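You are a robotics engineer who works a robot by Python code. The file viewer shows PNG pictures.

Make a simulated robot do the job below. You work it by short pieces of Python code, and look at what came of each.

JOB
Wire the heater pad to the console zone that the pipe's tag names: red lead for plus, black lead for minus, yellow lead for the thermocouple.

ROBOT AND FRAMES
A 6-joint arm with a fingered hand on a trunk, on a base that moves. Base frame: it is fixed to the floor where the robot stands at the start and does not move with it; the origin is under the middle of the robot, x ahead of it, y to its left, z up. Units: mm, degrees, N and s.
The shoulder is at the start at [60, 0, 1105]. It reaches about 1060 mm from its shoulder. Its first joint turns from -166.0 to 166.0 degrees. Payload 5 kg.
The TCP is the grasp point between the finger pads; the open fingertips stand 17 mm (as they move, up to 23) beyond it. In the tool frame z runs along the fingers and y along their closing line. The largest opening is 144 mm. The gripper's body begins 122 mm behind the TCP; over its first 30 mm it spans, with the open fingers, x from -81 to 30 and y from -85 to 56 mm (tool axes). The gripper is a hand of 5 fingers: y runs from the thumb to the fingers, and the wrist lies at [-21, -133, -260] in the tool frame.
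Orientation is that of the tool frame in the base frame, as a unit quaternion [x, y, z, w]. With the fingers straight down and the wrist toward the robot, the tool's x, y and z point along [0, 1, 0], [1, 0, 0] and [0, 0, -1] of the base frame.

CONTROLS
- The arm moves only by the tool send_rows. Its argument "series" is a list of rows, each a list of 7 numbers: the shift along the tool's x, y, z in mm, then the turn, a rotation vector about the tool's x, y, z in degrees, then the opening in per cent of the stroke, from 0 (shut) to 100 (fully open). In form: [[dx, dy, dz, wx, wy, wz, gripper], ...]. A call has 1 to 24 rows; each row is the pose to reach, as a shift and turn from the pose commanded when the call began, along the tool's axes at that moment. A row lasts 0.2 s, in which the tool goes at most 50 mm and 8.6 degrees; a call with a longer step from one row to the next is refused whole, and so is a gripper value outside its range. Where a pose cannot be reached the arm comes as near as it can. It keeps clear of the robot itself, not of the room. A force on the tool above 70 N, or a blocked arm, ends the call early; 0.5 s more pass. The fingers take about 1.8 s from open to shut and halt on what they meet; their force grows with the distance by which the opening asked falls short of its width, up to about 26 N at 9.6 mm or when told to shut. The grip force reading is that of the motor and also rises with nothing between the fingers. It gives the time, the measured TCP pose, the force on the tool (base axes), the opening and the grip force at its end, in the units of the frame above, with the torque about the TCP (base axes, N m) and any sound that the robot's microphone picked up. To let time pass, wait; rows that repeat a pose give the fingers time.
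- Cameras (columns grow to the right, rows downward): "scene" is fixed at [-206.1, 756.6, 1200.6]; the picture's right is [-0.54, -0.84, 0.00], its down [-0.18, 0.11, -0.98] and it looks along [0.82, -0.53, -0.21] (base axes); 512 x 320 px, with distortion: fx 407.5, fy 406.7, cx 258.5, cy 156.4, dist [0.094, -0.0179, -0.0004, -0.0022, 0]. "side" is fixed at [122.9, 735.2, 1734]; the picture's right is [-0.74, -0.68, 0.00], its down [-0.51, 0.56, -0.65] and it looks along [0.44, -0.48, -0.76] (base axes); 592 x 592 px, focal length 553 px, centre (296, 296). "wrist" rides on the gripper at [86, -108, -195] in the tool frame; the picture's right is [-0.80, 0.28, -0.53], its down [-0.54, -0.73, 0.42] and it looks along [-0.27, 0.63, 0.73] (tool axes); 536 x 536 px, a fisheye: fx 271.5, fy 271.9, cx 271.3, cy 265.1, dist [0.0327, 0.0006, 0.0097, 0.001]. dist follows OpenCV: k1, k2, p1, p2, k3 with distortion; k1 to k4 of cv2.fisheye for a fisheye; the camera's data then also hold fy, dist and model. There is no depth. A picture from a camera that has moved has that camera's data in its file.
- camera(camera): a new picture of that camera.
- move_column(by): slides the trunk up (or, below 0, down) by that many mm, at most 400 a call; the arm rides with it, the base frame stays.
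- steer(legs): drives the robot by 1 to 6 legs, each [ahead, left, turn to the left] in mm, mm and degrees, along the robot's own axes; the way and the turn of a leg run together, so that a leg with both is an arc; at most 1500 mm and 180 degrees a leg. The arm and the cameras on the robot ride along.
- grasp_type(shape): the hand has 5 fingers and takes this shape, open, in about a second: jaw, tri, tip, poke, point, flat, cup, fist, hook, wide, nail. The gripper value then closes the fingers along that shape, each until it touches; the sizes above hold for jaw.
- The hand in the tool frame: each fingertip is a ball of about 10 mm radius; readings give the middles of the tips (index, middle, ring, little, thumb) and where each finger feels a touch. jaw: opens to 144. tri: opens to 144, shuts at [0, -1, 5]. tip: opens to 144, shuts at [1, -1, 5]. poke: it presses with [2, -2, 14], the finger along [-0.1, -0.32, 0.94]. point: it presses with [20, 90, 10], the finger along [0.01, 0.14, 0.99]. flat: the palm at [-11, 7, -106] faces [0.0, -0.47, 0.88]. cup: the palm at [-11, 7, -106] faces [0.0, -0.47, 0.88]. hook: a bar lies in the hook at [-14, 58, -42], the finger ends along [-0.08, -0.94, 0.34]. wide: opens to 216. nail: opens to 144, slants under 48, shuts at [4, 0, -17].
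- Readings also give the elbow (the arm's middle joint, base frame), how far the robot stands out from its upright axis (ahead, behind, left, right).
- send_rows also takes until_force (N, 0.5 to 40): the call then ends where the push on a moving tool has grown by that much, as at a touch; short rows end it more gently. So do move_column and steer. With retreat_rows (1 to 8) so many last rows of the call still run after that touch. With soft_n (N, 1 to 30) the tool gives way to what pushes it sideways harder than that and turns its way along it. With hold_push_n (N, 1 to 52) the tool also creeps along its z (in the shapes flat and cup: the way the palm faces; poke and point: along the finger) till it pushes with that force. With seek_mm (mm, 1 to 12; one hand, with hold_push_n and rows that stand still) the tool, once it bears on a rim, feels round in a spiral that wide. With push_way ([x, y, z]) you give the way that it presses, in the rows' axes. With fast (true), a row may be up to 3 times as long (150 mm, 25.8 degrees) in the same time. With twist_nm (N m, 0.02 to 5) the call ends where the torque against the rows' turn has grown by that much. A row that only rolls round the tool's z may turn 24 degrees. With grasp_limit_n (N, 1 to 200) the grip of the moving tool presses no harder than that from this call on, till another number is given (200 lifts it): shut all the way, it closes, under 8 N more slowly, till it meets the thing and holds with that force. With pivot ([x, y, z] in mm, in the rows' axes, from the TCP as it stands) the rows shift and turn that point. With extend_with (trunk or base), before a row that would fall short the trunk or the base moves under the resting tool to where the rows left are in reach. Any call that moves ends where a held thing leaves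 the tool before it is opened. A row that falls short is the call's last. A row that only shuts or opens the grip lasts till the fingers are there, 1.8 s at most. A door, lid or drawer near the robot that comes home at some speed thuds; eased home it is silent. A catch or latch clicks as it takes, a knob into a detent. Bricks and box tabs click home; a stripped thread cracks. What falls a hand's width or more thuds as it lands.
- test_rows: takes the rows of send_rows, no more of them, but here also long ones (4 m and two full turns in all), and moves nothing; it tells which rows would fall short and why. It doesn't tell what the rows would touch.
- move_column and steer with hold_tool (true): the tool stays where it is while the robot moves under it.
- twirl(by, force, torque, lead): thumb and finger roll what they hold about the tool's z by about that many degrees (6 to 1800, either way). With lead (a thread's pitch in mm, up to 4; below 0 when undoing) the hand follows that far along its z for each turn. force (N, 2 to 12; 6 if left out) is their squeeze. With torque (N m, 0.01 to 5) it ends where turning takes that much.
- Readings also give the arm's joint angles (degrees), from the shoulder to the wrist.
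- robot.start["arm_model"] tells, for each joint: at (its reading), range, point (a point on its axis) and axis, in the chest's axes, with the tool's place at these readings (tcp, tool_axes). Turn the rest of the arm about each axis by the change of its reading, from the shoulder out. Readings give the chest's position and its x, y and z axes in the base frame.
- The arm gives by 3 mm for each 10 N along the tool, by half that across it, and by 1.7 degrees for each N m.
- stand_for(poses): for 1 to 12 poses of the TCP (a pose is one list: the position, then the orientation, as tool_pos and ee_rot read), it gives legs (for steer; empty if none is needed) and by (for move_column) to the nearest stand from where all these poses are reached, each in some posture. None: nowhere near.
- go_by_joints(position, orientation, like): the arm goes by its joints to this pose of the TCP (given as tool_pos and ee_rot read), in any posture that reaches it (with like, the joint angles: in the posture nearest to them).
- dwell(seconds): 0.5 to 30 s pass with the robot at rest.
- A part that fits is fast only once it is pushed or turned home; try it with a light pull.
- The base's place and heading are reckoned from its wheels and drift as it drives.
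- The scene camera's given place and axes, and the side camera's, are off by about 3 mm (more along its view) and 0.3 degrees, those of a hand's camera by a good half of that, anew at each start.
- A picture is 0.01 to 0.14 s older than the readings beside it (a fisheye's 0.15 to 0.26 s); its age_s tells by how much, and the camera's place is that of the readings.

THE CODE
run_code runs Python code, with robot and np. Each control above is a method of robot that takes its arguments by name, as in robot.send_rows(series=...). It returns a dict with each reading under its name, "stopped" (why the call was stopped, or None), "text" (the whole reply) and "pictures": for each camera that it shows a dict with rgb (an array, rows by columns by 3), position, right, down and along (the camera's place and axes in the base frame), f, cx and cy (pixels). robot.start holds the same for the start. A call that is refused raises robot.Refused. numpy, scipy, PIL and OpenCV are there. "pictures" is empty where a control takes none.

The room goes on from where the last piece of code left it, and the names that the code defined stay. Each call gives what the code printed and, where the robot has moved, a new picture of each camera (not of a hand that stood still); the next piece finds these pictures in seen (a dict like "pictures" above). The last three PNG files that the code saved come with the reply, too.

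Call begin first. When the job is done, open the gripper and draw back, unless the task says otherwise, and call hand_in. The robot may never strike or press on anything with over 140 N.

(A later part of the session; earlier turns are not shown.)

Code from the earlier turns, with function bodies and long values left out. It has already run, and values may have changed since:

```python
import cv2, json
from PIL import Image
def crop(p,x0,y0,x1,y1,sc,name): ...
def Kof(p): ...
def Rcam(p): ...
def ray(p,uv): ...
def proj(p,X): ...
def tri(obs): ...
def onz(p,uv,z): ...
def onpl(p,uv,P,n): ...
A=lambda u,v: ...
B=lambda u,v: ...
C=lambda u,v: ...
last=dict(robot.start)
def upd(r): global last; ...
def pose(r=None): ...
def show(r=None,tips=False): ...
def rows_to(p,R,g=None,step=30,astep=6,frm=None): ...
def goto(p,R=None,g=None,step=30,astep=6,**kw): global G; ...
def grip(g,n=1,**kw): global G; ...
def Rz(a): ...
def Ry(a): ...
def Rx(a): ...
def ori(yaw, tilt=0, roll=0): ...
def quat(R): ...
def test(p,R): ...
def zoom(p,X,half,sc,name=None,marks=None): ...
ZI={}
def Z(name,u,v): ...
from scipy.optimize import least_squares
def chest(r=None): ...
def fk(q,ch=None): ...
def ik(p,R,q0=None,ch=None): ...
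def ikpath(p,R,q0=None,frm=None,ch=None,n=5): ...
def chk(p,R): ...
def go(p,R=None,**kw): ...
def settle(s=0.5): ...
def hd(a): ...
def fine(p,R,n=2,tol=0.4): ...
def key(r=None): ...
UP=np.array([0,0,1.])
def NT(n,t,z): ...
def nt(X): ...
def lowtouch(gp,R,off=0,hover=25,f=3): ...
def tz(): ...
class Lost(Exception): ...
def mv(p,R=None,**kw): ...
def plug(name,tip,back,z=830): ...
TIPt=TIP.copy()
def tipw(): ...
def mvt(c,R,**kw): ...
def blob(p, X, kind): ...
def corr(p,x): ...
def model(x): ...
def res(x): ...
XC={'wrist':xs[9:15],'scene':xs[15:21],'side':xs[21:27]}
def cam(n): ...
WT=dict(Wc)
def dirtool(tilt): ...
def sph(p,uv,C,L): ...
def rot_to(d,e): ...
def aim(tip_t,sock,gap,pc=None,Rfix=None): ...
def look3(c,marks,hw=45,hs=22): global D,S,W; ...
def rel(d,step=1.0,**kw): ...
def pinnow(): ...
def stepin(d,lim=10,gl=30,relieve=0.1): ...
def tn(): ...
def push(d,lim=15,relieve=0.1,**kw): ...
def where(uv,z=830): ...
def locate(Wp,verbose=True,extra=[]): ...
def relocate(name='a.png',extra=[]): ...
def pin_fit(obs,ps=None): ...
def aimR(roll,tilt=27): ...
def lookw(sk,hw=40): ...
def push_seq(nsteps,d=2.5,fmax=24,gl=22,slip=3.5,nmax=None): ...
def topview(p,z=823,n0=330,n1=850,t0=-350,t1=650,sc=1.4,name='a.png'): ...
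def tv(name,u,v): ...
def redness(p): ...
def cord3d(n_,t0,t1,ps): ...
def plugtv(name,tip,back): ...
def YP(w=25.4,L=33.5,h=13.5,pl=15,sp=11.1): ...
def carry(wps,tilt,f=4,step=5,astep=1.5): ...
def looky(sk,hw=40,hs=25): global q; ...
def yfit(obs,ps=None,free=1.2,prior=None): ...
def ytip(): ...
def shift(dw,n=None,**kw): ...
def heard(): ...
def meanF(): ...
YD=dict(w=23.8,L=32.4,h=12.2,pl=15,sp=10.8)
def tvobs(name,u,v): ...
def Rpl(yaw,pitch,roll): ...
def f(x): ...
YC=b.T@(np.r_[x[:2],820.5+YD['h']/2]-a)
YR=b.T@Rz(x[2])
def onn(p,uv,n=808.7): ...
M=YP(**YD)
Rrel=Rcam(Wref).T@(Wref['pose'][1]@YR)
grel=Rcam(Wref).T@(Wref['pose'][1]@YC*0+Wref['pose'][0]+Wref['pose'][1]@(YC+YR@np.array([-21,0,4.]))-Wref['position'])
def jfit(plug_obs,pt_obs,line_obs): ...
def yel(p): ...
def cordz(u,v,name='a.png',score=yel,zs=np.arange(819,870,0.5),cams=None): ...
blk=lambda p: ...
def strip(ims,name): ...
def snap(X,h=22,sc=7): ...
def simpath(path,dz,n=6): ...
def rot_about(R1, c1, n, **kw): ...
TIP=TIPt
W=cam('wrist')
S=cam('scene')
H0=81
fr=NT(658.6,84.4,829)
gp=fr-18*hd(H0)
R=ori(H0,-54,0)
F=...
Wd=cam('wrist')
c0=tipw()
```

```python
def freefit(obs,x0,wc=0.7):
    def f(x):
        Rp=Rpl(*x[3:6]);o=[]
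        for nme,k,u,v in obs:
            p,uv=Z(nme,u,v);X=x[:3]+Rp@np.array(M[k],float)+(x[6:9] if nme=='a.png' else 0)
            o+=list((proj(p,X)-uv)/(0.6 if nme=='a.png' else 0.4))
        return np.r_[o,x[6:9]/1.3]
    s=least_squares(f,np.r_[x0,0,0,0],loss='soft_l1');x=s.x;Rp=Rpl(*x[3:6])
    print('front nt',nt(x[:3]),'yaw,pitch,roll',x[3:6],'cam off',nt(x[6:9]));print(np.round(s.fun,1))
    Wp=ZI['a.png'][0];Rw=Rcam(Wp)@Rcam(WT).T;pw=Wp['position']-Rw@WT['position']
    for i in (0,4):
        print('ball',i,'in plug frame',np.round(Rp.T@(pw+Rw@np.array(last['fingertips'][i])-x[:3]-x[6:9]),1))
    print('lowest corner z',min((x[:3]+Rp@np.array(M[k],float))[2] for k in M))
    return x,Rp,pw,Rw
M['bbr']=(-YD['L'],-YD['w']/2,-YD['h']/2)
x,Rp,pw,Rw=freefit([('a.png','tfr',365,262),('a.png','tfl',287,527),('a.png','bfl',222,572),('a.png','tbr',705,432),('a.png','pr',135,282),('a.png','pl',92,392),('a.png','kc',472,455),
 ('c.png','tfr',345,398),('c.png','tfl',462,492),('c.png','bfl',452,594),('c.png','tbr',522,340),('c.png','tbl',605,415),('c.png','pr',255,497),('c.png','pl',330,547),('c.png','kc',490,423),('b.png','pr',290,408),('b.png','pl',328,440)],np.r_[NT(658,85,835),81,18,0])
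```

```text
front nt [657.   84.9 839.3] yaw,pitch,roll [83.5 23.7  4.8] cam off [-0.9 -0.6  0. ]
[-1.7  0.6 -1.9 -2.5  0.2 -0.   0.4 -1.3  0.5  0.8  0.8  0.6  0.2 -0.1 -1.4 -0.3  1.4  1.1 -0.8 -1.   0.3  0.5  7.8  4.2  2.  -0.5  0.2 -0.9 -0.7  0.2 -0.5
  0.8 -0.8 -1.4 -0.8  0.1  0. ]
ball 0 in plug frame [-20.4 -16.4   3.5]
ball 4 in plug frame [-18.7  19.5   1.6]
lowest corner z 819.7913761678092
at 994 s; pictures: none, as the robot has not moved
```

```python
c0=tipw();c0[2]=834.3
rot_about(ori(H0,42,0),c0,6,until_force=5);key()
grip(0,2,grasp_limit_n=24);key()
shift(10*UP,n=4)
rot_about(ori(H0,18,0),tipw()+15*UP,8,until_force=4);key()
look3(tipw()+6*hd(H0),[],40,25)
```

```text
t 995.5 pos [636.2, 162.1, 837.0] F [-0.6, -0.5, 2.0] T [-0.02, 0.0, 0.0] w 14.9 gf 9.1 tips [2.3, 15.1, 6.3] [1.0, -20.1, 4.4] touch [[2.6, 10.0, 5.9], None, None, None, [-0.7, -14.9, 4.4]] stop None 
t 996.5 pos [636.4, 162.9, 838.0] F [0.6, 1.1, 3.8] T [0.0, 0.1, -0.04] w 12.0 gf 23.7 tips [7.4, 12.8, 6.9] [-0.4, -18.5, 4.0] touch [[6.8, 8.9, 6.3], None, None, None, [-0.4, -16.6, 6.8]] stop None 
t 999.9 pos [636.9, 163.7, 861.5] F [0.3, -0.4, 0.1] T [-0.07, 0.0, -0.03] w 11.3 gf 11.4 tips [2.6, 11.7, 6.5] [-4.5, -19.8, 3.7] touch [[1.5, 8.9, 4.6], None, None, None, [-4.3, -16.8, 3.9]] stop None 
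a.png origin 217 281 scale 11
b.png origin 246 176 scale 18
c.png origin 270 267 scale 18
at 1000 s; pictures: scene, wrist, side, a.png, b.png, c.png
```

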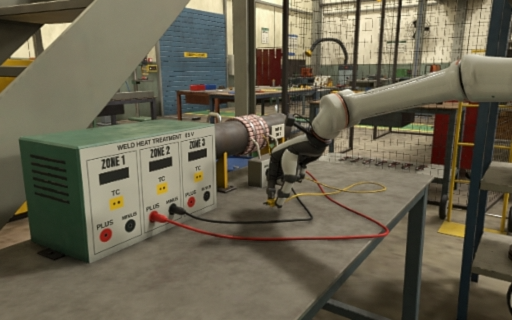

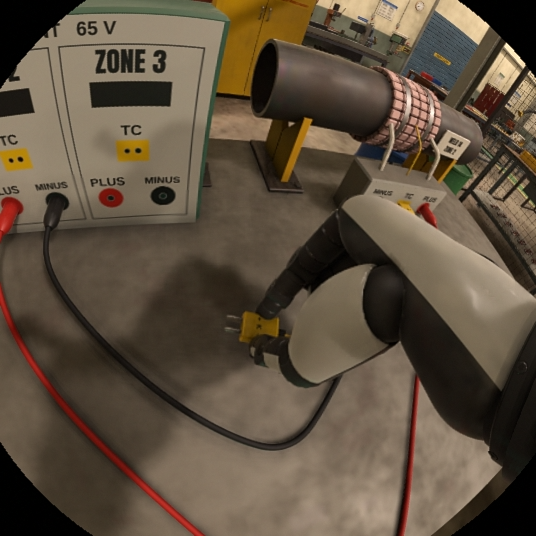

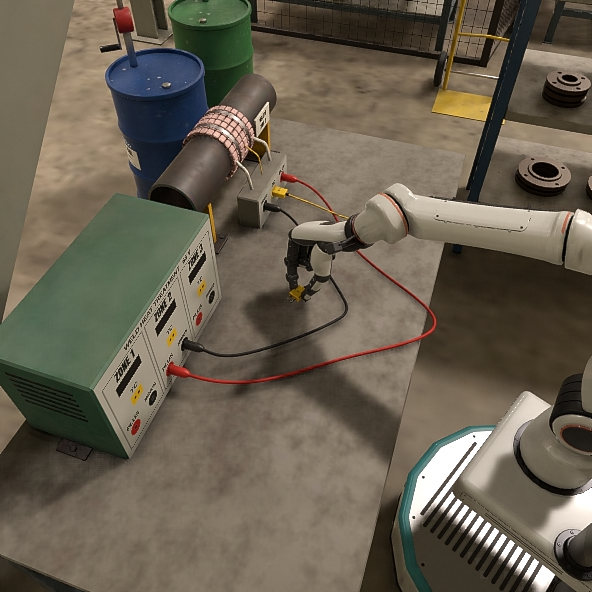

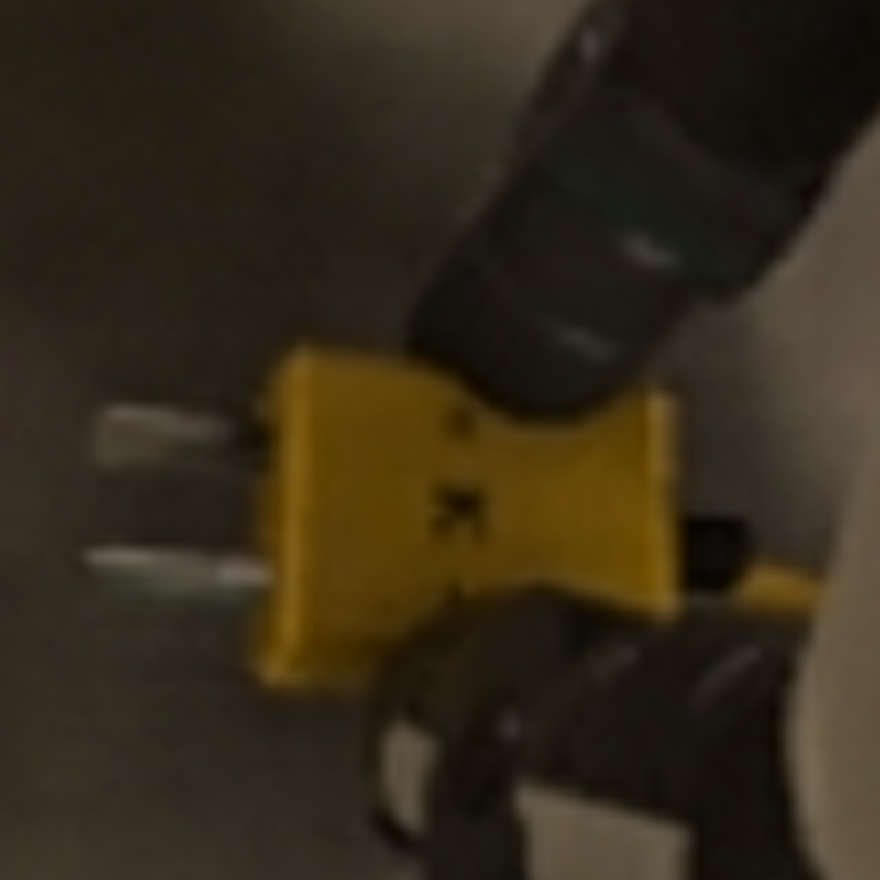

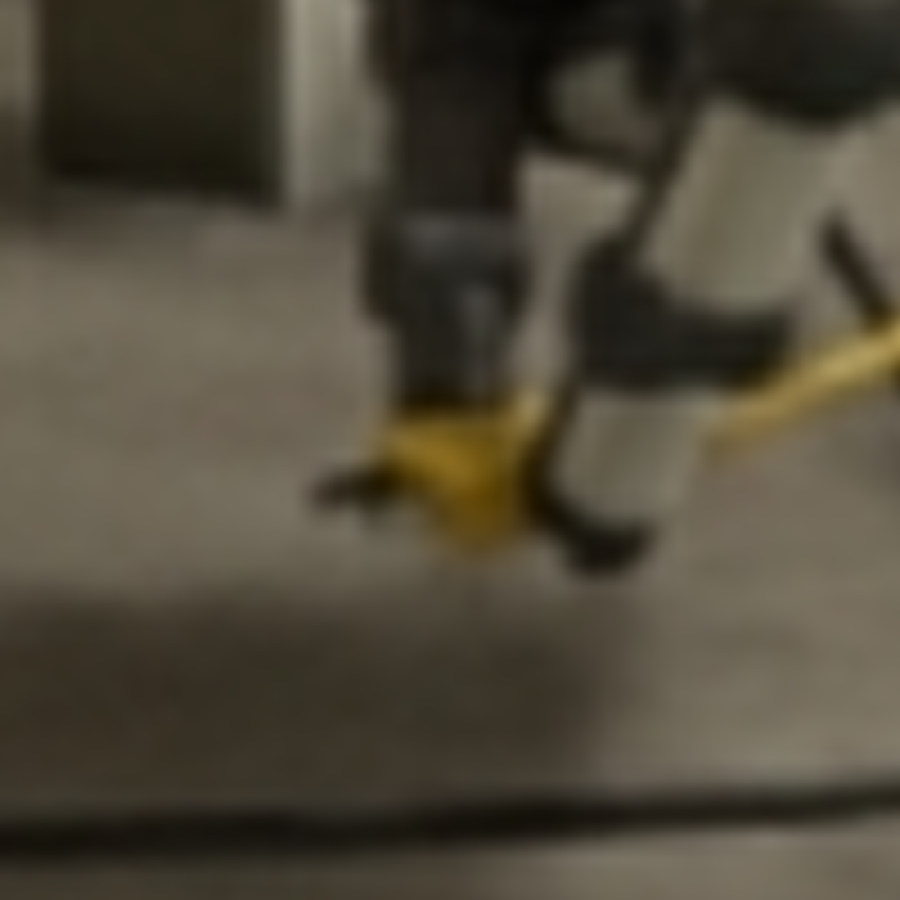

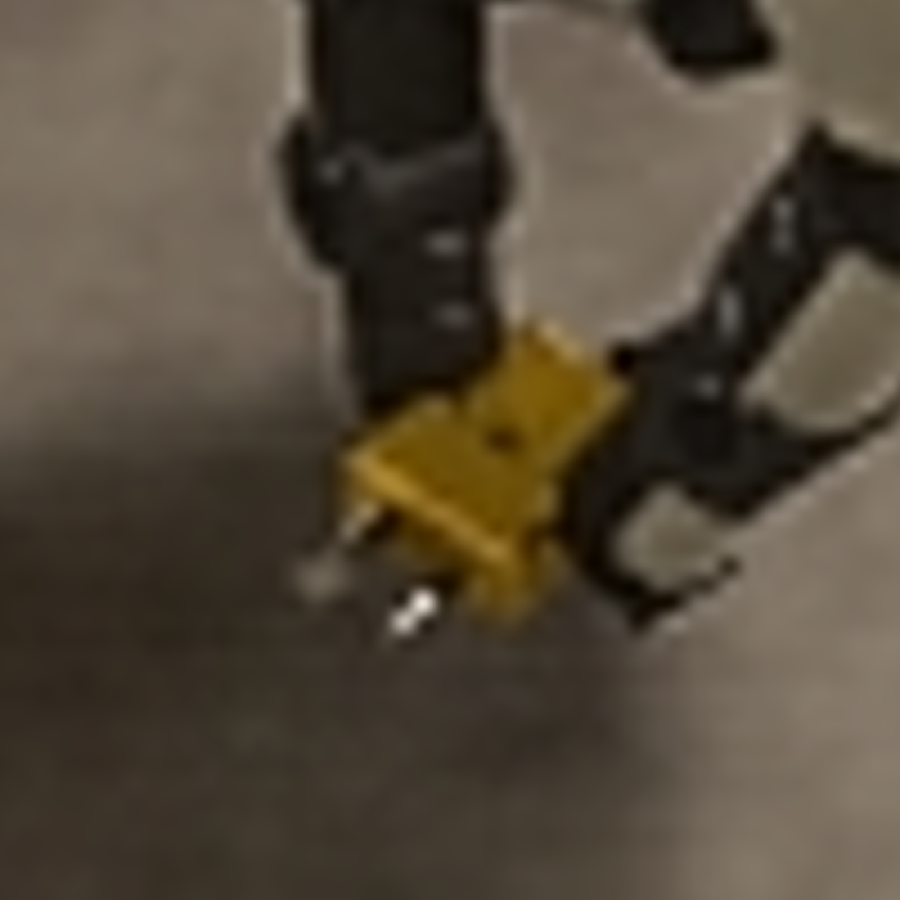

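```python
x,Rp,pw,Rw=freefit([('a.png','tfr',298,345),('a.png','tfl',293,640),('a.png','bfl',255,685),('a.png','tbr',680,392),('a.png','pr',92,433),('a.png','pl',84,574),('a.png','kc',460,510),
 ('c.png','tfr',345,455),('c.png','tfl',508,552),('c.png','bfl',515,628),('c.png','tbr',530,315),('c.png','tbl',630,385),('c.png','pr',305,595),('c.png','pl',392,640),('c.png','kc',500,438),('b.png','pr',310,497),('b.png','pl',362,520)],np.r_[NT(655,82,852),97,0,0])
upd(robot.dwell(seconds=5));key()
W=cam('wrist');zoom(W,np.array([217+40,281+40]),40,11,'b.png')
```

```text
front nt [652.2  83.5 855.9] yaw,pitch,roll [100.8   4.1  -2.7] cam off [-3.3 -1.5 -0.3]
[-0.2  0.9 -0.3 -0.2 -0.2 -0.4  0.   0.6 -0.  -0.1  0.2 -1.9  0.7  0.  -0.4  1.2  1.2  0.2 -1.  -0.6 -5.7 -2.   4.3  0.3  1.5  0.9  0.5  0.3 -1.2 -0.1  0.2
 -0.1  0.2 -0.4 -2.8  0.  -0.2]
ball 0 in plug frame [-19.9 -15.1   2. ]
ball 4 in plug frame [-16.5  17.1   3.6]
lowest corner z 846.9452317031175
t 1005.4 pos [636.8, 163.8, 861.3] F [-0.3, 0.4, 0.4] T [0.0, 0.0, 0.03] w 10.8 gf 11.1 tips [1.9, 12.7, 5.6] [-4.8, -21.2, 3.2] touch [[1.4, 9.4, 5.5], None, None, None, [-3.7, -16.3, 4.1]] stop None 
b.png origin 217 281 scale 11
at 1005 s; pictures: scene, wrist, side, b.png
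```

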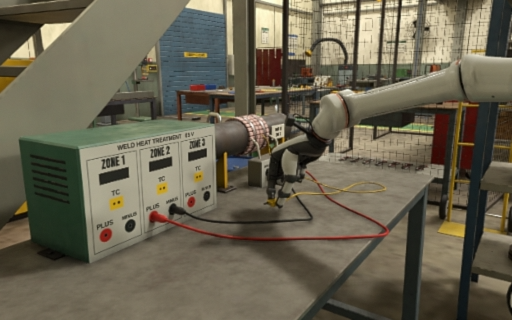

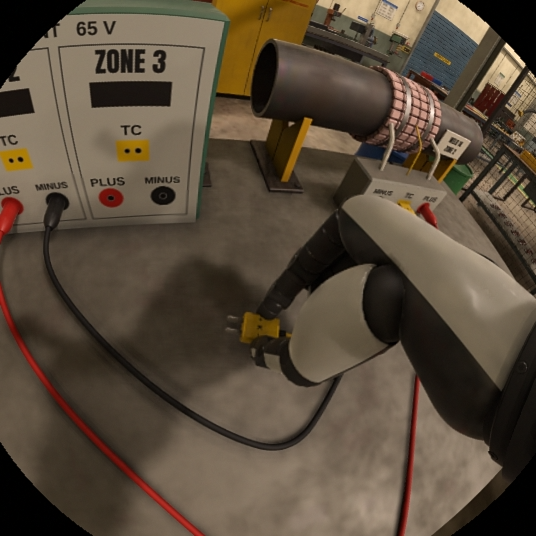

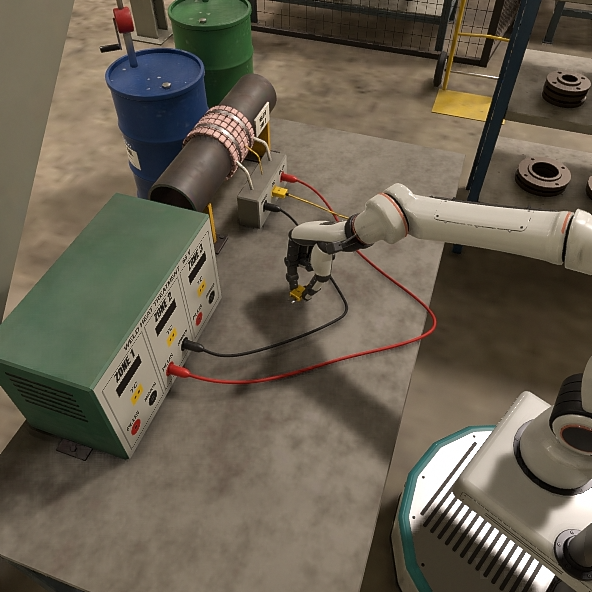

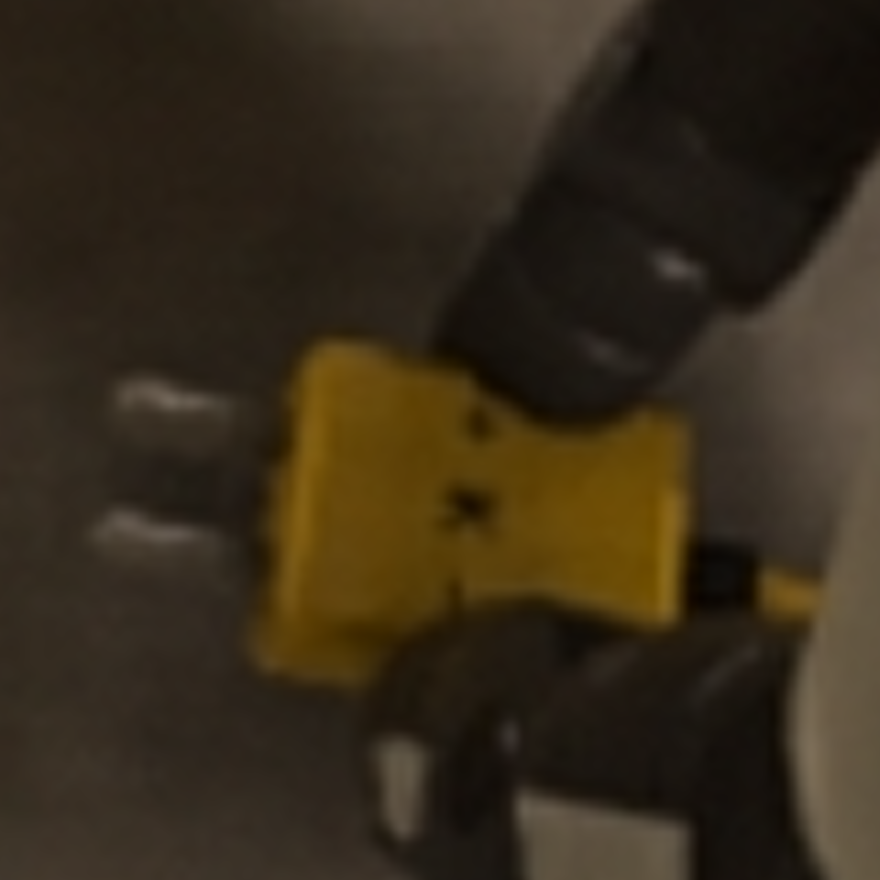

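```python
import inspect
print(M,YD,TIP,TIPt)
c=NT(651,95,857)
look3(c,[],55,28)
```

```text
{'tfr': (0, -11.9, 6.1), 'tfl': (0, 11.9, 6.1), 'tbr': (-32.4, -11.9, 6.1), 'tbl': (-32.4, 11.9, 6.1), 'bfl': (0, 11.9, -6.1), 'bfr': (0, -11.9, -6.1), 'bbl': (-32.4, 11.9, -6.1), 'pr': (15, -5.4, 0), 'pl': (15, 5.4, 0), 'sr': (-39.9, 0, 0), 'bbr': (-32.4, -11.9, -6.1), 'kc': (np.float64(-13.823620783920662), np.float64(-0.014752919994995319), np.float64(6.100000000000023))} {'w': 23.8, 'L': 32.4, 'h': 12.2, 'pl': 15, 'sp': 10.8} [ 0.4 -0.5  5.3] [ 0.4 -0.5  5.3]
a.png origin 201 268 scale 8
b.png origin 243 173 scale 16
c.png origin 267 265 scale 16
at 1005 s; pictures: a.png, b.png, c.png
```

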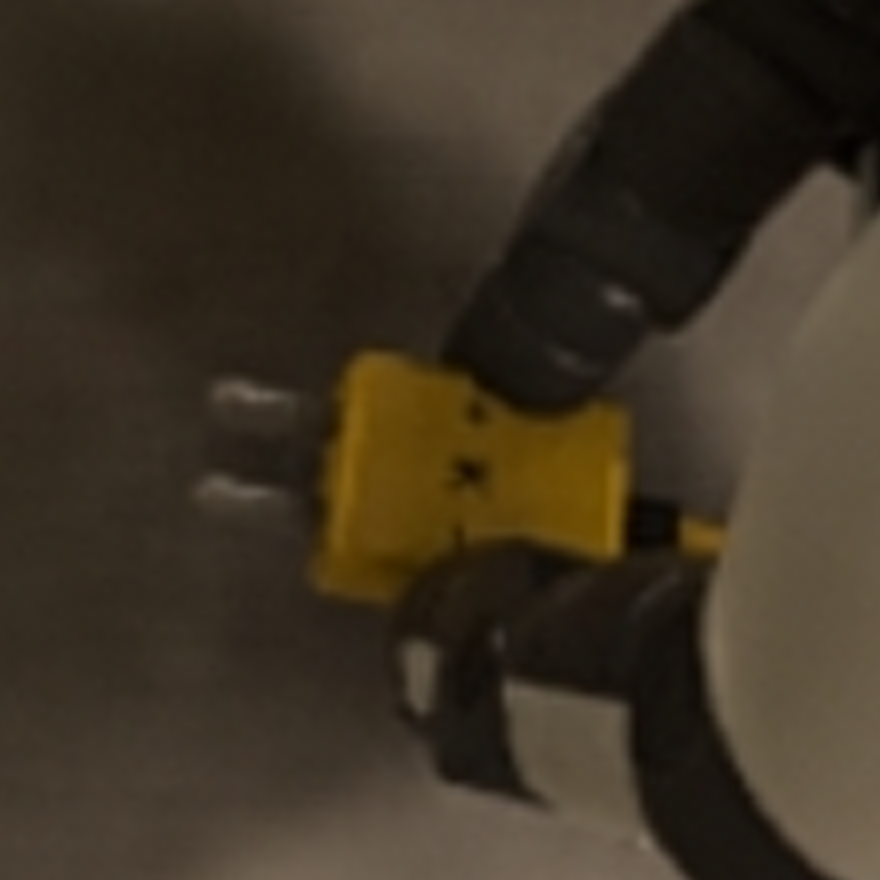

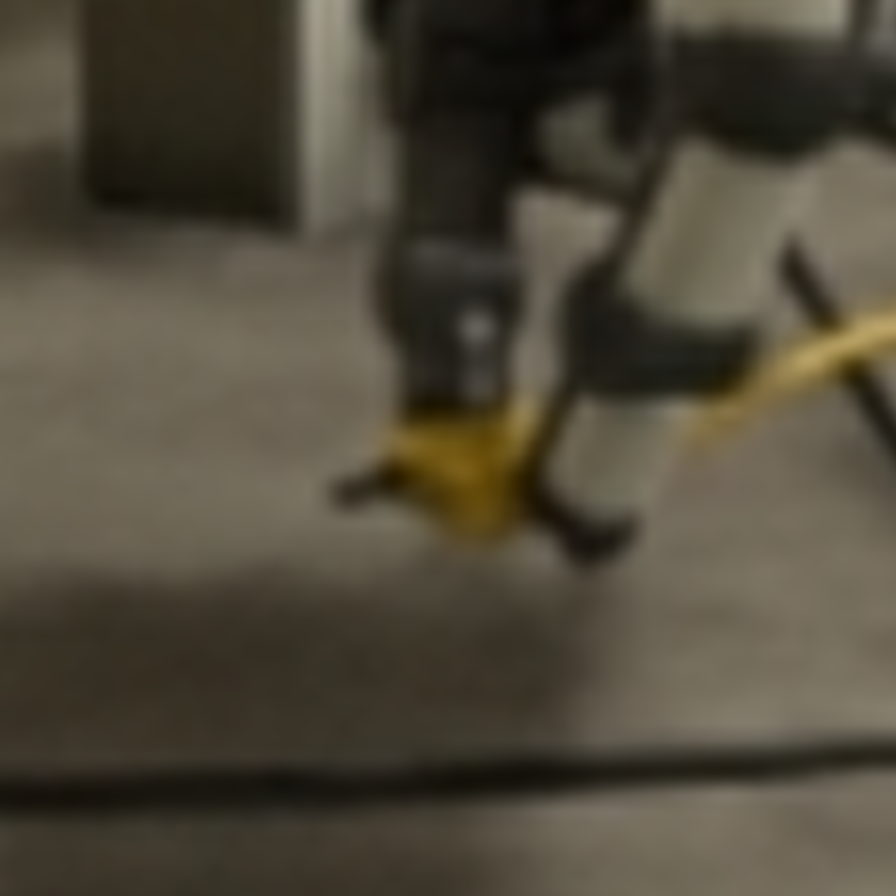

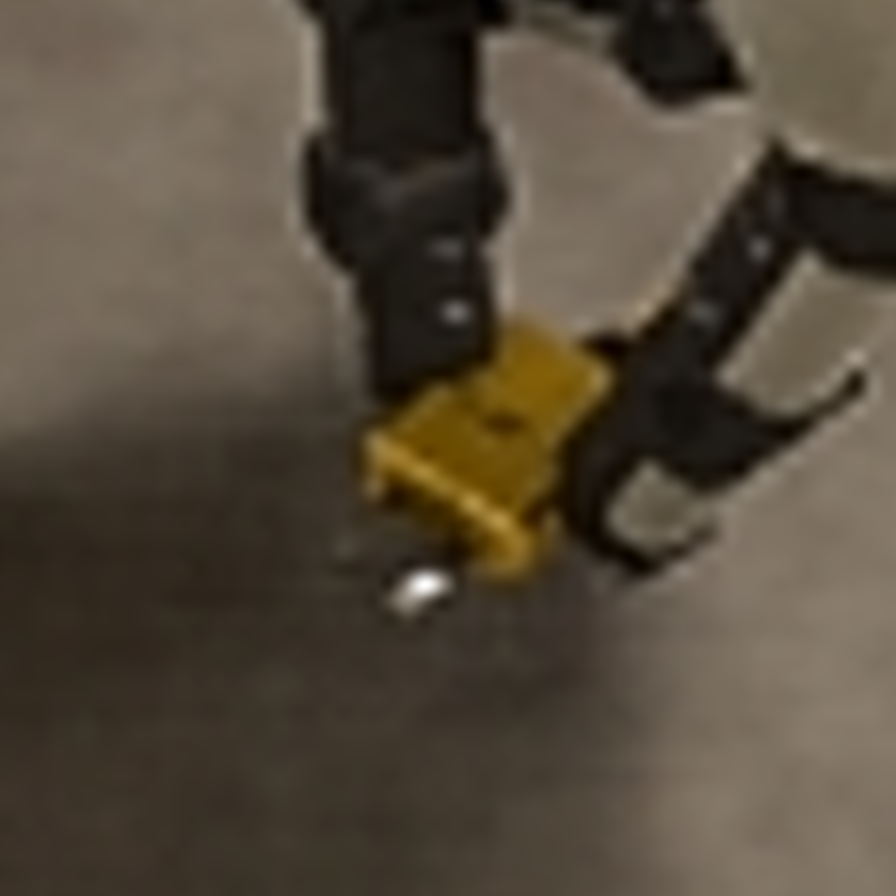

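```python
W0=W
print(simpath.__name__, chest())
r=upd(robot.move_column(by=100,hold_tool=True));print(r['text']);tn()
look3(c,[],55,28)
```

```text
simpath (array([  0.3,   0.1, 819.5]), array([[ 1., -0.,  0.],
       [-0.,  1.,  0.],
       [-0., -0.,  1.]]))
time_s: 1007.6
tool_pos: [636.9, 164.8, 860.1]
ee_rot: [0.75, 0.643, 0.12, -0.103]
wrist_force: [-0.1, 0.3, -0.5]
torque: [0.01, 0.02, -0.02]
width: 10.8
grasp_force: 10.7
shape: tip
fingertips: [[1.9, 12.7, 5.6], [-12.3, -2.6, -82.6], [-35.9, -4.5, -94.0], [-52.6, -8.3, -101.1], [-4.8, -21.2, 3.2]]
touch: [[1.0, 8.6, 6.1], -, -, -, [-4.0, -16.2, 3.6]]
joint angles: [-11.1, 3.5, 0.0, 116.1, -0.8, 22.8, 16.1]
elbow: [119.7, 11.0, 1267.2]
trunk travel left (down, up): [-329.0, 261.0]
robot x, y, heading: [-1.2, 1.9, -0.0]
stands out: [691.0, 319.0, 319.0, 319.0]
chest position: [0.8, 0.7, 919.8]
chest axes: [[1.0, 0.0, -0.0009], [0.0, 1.0, -0.0007], [0.0009, 0.0007, 1.0]]
pinch nt [650.5 100.8 855.2] F [ 0.  -0.3 -0.5] Tq [ 17. -14. -20.] gf 10.7 w 10.8 [1.9, 12.7, 5.6] [-4.8, -21.2, 3.2] [] None
a.png origin 200 270 scale 8
b.png origin 243 173 scale 16
c.png origin 267 265 scale 16
at 1008 s; pictures: scene, wrist, side, a.png, b.png, c.png
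```

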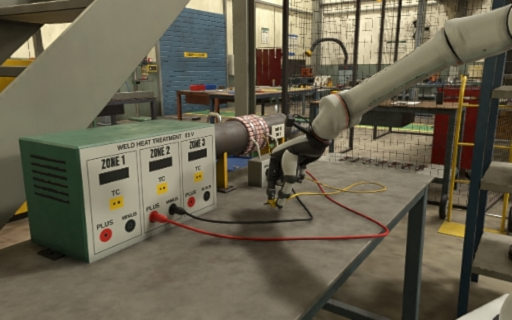

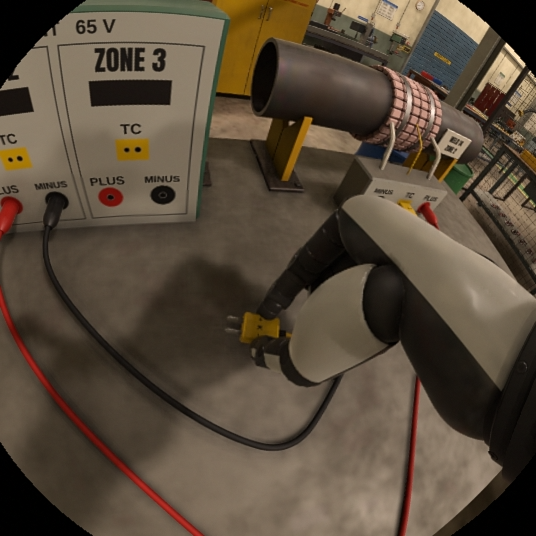

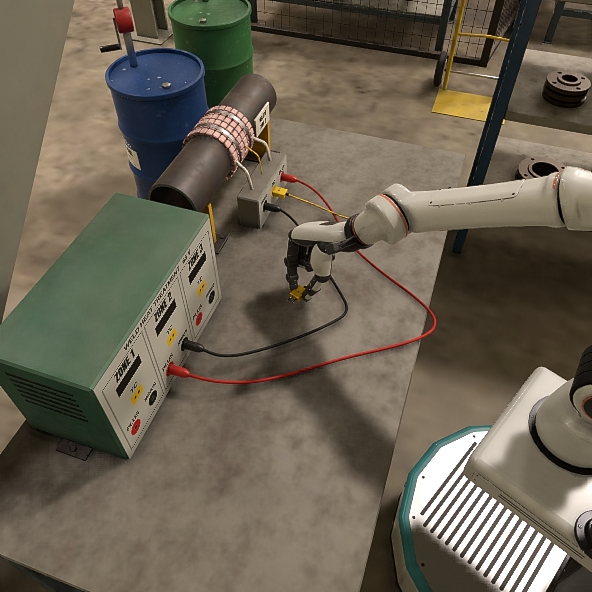

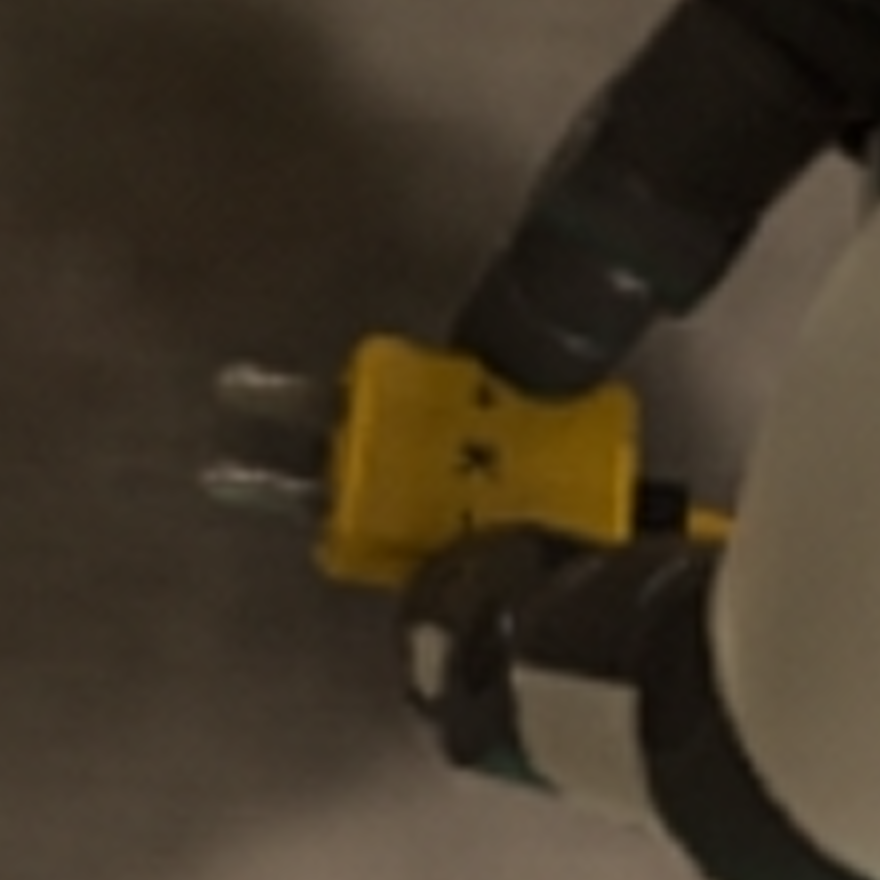

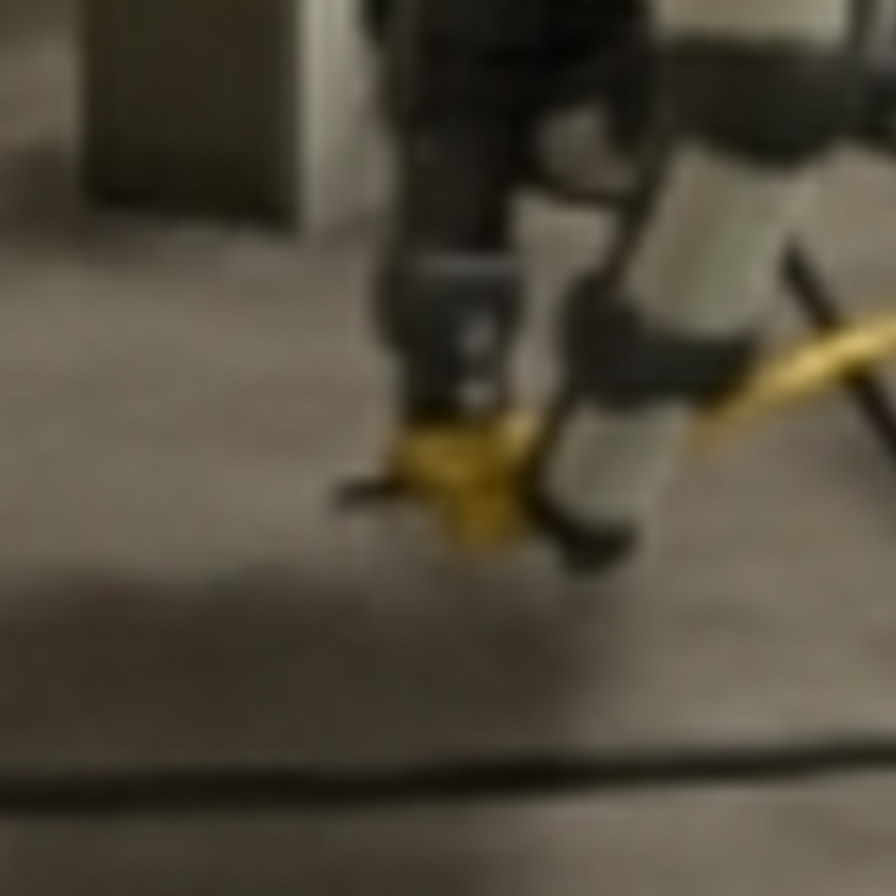

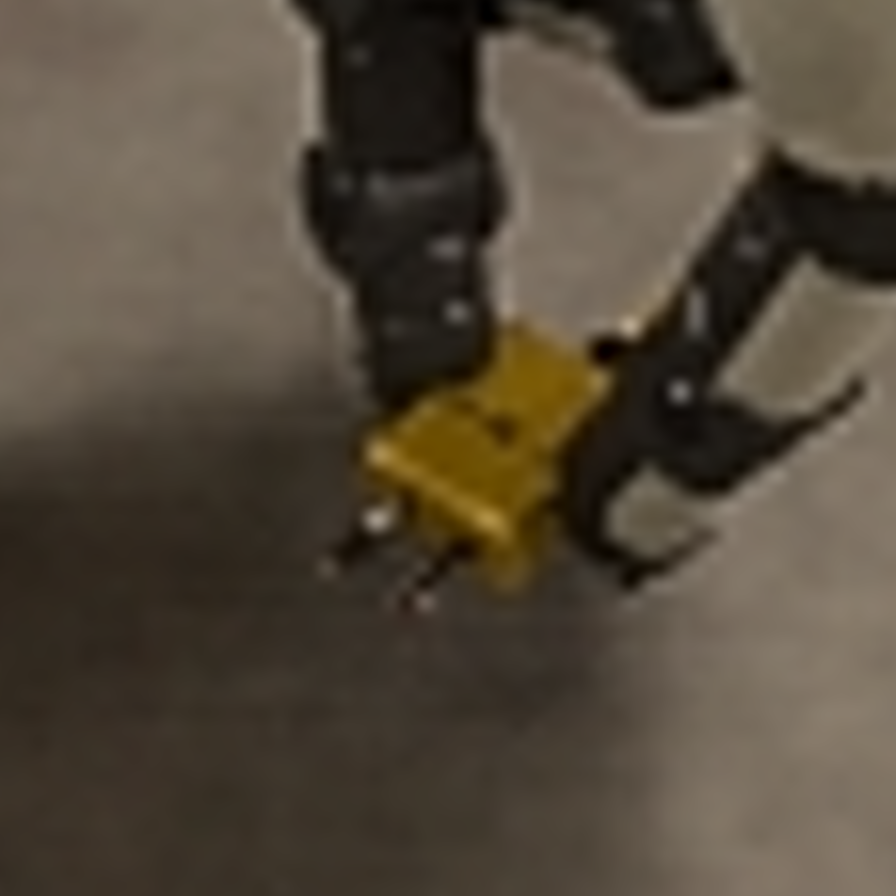

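```python
def enh(name,gam=0.6,gain=1.0):
    im=np.array(Image.open(name)).astype(float)/255
    im=np.clip(im*gain,0,1)**gam
    Image.fromarray((im*255).astype(np.uint8)).save(name)
def avgcam(n,k=4):
    ps=[cam(n) for i in range(k)];p=dict(ps[-1]);p['rgb']=np.mean([x['rgb'].astype(float) for x in ps],0).astype(np.uint8);return p
W=avgcam('wrist');S=avgcam('scene');D=avgcam('side')
c=NT(651,90,856)
zoom(W,c,36,12,'a.png');zoom(S,c,18,24,'b.png');zoom(D,c,18,24,'c.png')
for n in 'abc':enh(n+'.png',0.8,1.4)
print(last['time_s'])
```

```text
a.png origin 213 290 scale 12
b.png origin 252 184 scale 24
c.png origin 277 277 scale 24
1007.6
at 1008 s; pictures: a.png, b.png, c.png
```

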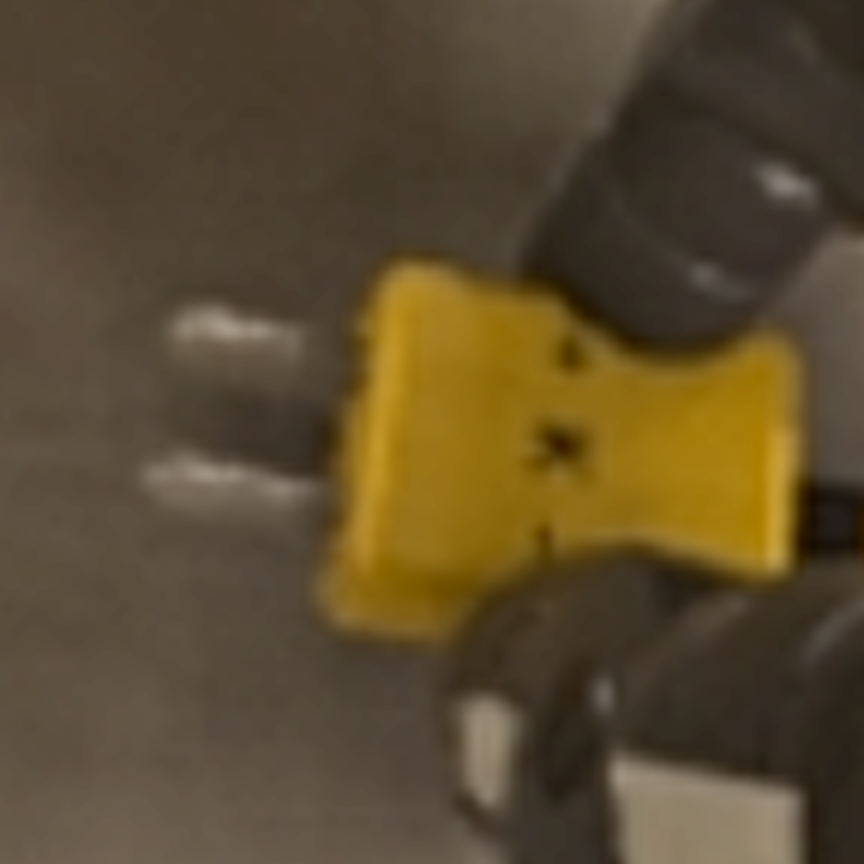

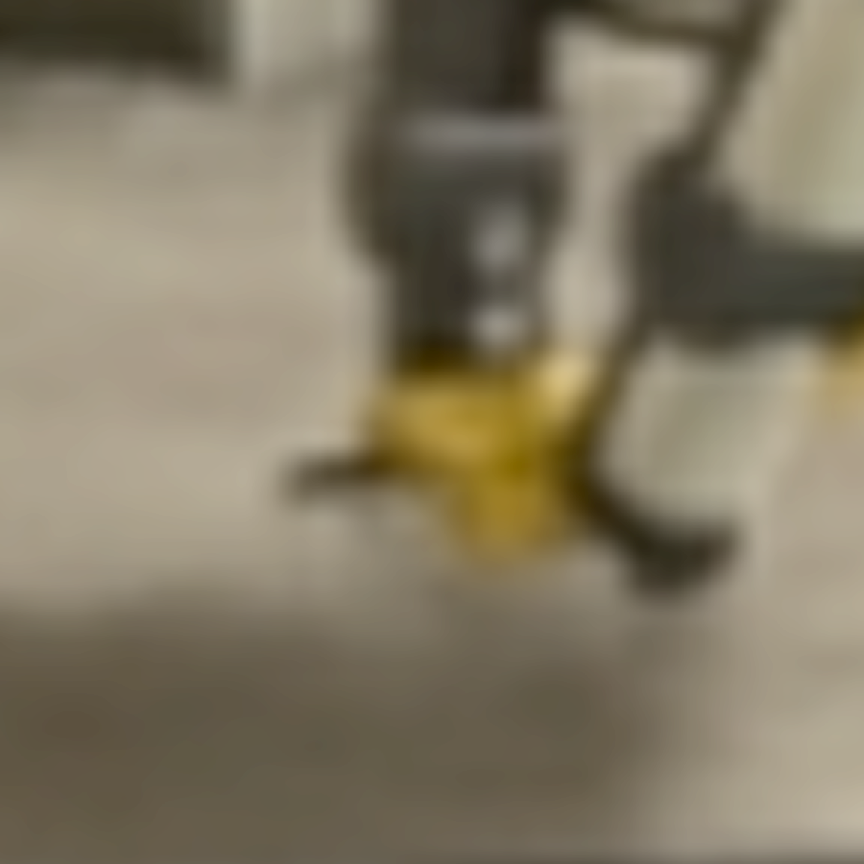

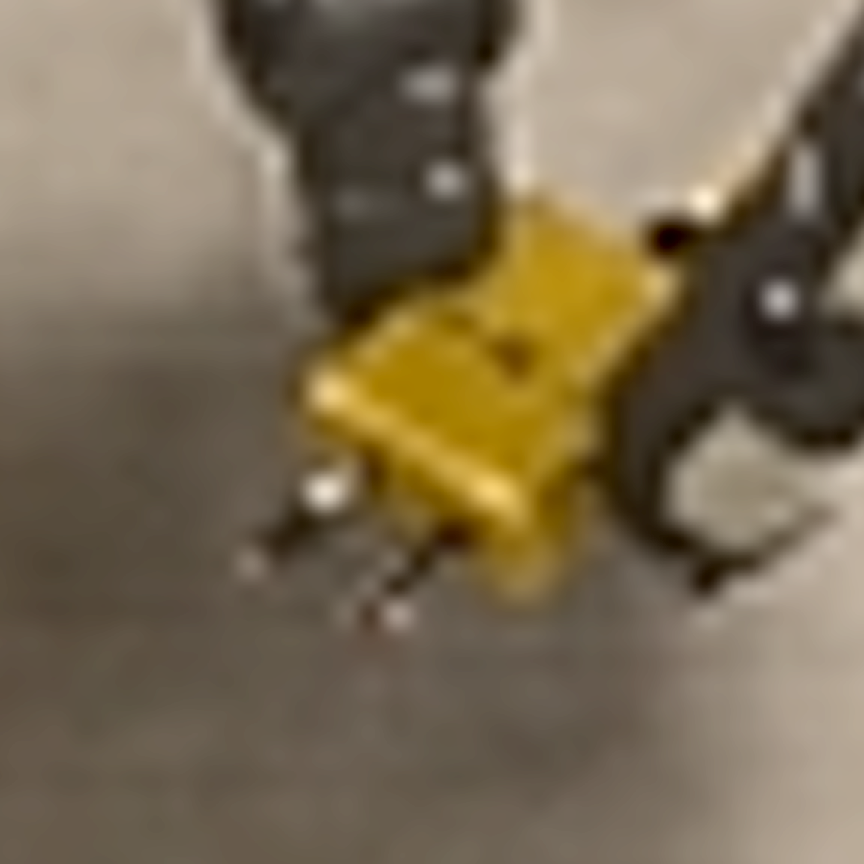

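```python
obs=[('a.png','tfr',398,258),('a.png','tfl',352,583),('a.png','bfl',320,620),('a.png','tbr',803,335),('a.png','pr',165,338),('a.png','pl',143,478),('a.png','kc',560,447),
('c.png','tfr',308,385),('c.png','tfl',520,508),('c.png','bfl',520,600),('c.png','tbr',535,190),('c.png','pr',243,568),('c.png','pl',370,615),('c.png','kc',515,355),
('b.png','pr',285,485),('b.png','bfl',490,565)]
x,Rp,pw,Rw=freefit(obs,np.r_[NT(652,83.5,856),96,4,-2])
a,b=pose()
print('hand heading',np.degrees(np.arctan2(b[1,0],b[0,0])),'tilt',np.degrees(np.arcsin(b[2,0])))
print(XC)
print(YC,YR,Rrel,grel)
```

```text
front nt [651.2  84.7 853.9] yaw,pitch,roll [96.4  3.7 -2.2] cam off [ 0.9 -0.3  0.4]
[-1.2  0.9  1.  -1.7  0.   0.1  0.3  0.8 -0.3  0.   0.2 -0.3 -0.1  0.   0.1 -0.4  1.   0.4 -0.1  0.6 -0.8 -1.7  1.9 -0.6 -0.8  0.8 -0.2  0.1 -0.4 -0.1 -0.5
 -0.1  0.6  0.5  0.3]
ball 0 in plug frame [-19.3 -15.8   3.4]
ball 4 in plug frame [-17.2  18.8   4.6]
lowest corner z 845.2508249501898
hand heading 81.21343460116336 tilt 18.18938721688091
{'wrist': array([-0.2,  0.5, -0.4, -0. ,  0.1, -0.1]), 'scene': array([ 1.5,  0.5,  0.9, -0.2,  0. ,  0. ]), 'side': array([ 2.2, -0.6,  2.8, -0. ,  0.1, -0.2])}
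[20.6 -2.8 15.3] [[ 1.  -0.1  0.2]
 [-0.1 -1.  -0. ]
 [ 0.2 -0.  -1. ]] [[-0.9 -0.2  0.3]
 [-0.4  0.8 -0.5]
 [-0.1 -0.6 -0.8]] [ -8.8  52.6 236.8]
at 1008 s; pictures: none, as the robot has not moved
```

```python
W1=W
r=upd(robot.dwell(seconds=8));tn();print(last['touch'])
W=avgcam('wrist');S=avgcam('scene');D=avgcam('side')
A=zoom(W1,(249,326),36,12);B=zoom(W,(249,326),36,12,'a.png')
ga=cv2.cvtColor(A,cv2.COLOR_RGB2GRAY);gb=cv2.cvtColor(B,cv2.COLOR_RGB2GRAY)
Image.fromarray(np.clip(np.dstack([ga,gb,gb])*1.8,0,255).astype(np.uint8)).save('d.png')
zoom(D,c,18,24,'c.png');zoom(S,c,18,24)
for n in 'ac':enh(n+'.png',0.8,1.4)
```

```text
pinch nt [650.1 102.5 856.6] F [ 0.3 -0.3  0.1] Tq [-31.  -3. -30.] gf 10.9 w 10.8 [1.9, 12.7, 5.6] [-4.8, -21.2, 3.2] [] None
[[0.8, 9.2, 5.7], None, None, None, [-4.1, -15.6, 4.0]]
a.png origin 213 290 scale 12
c.png origin 277 277 scale 24
at 1016 s; pictures: scene, wrist, side, d.png, a.png, c.png
```

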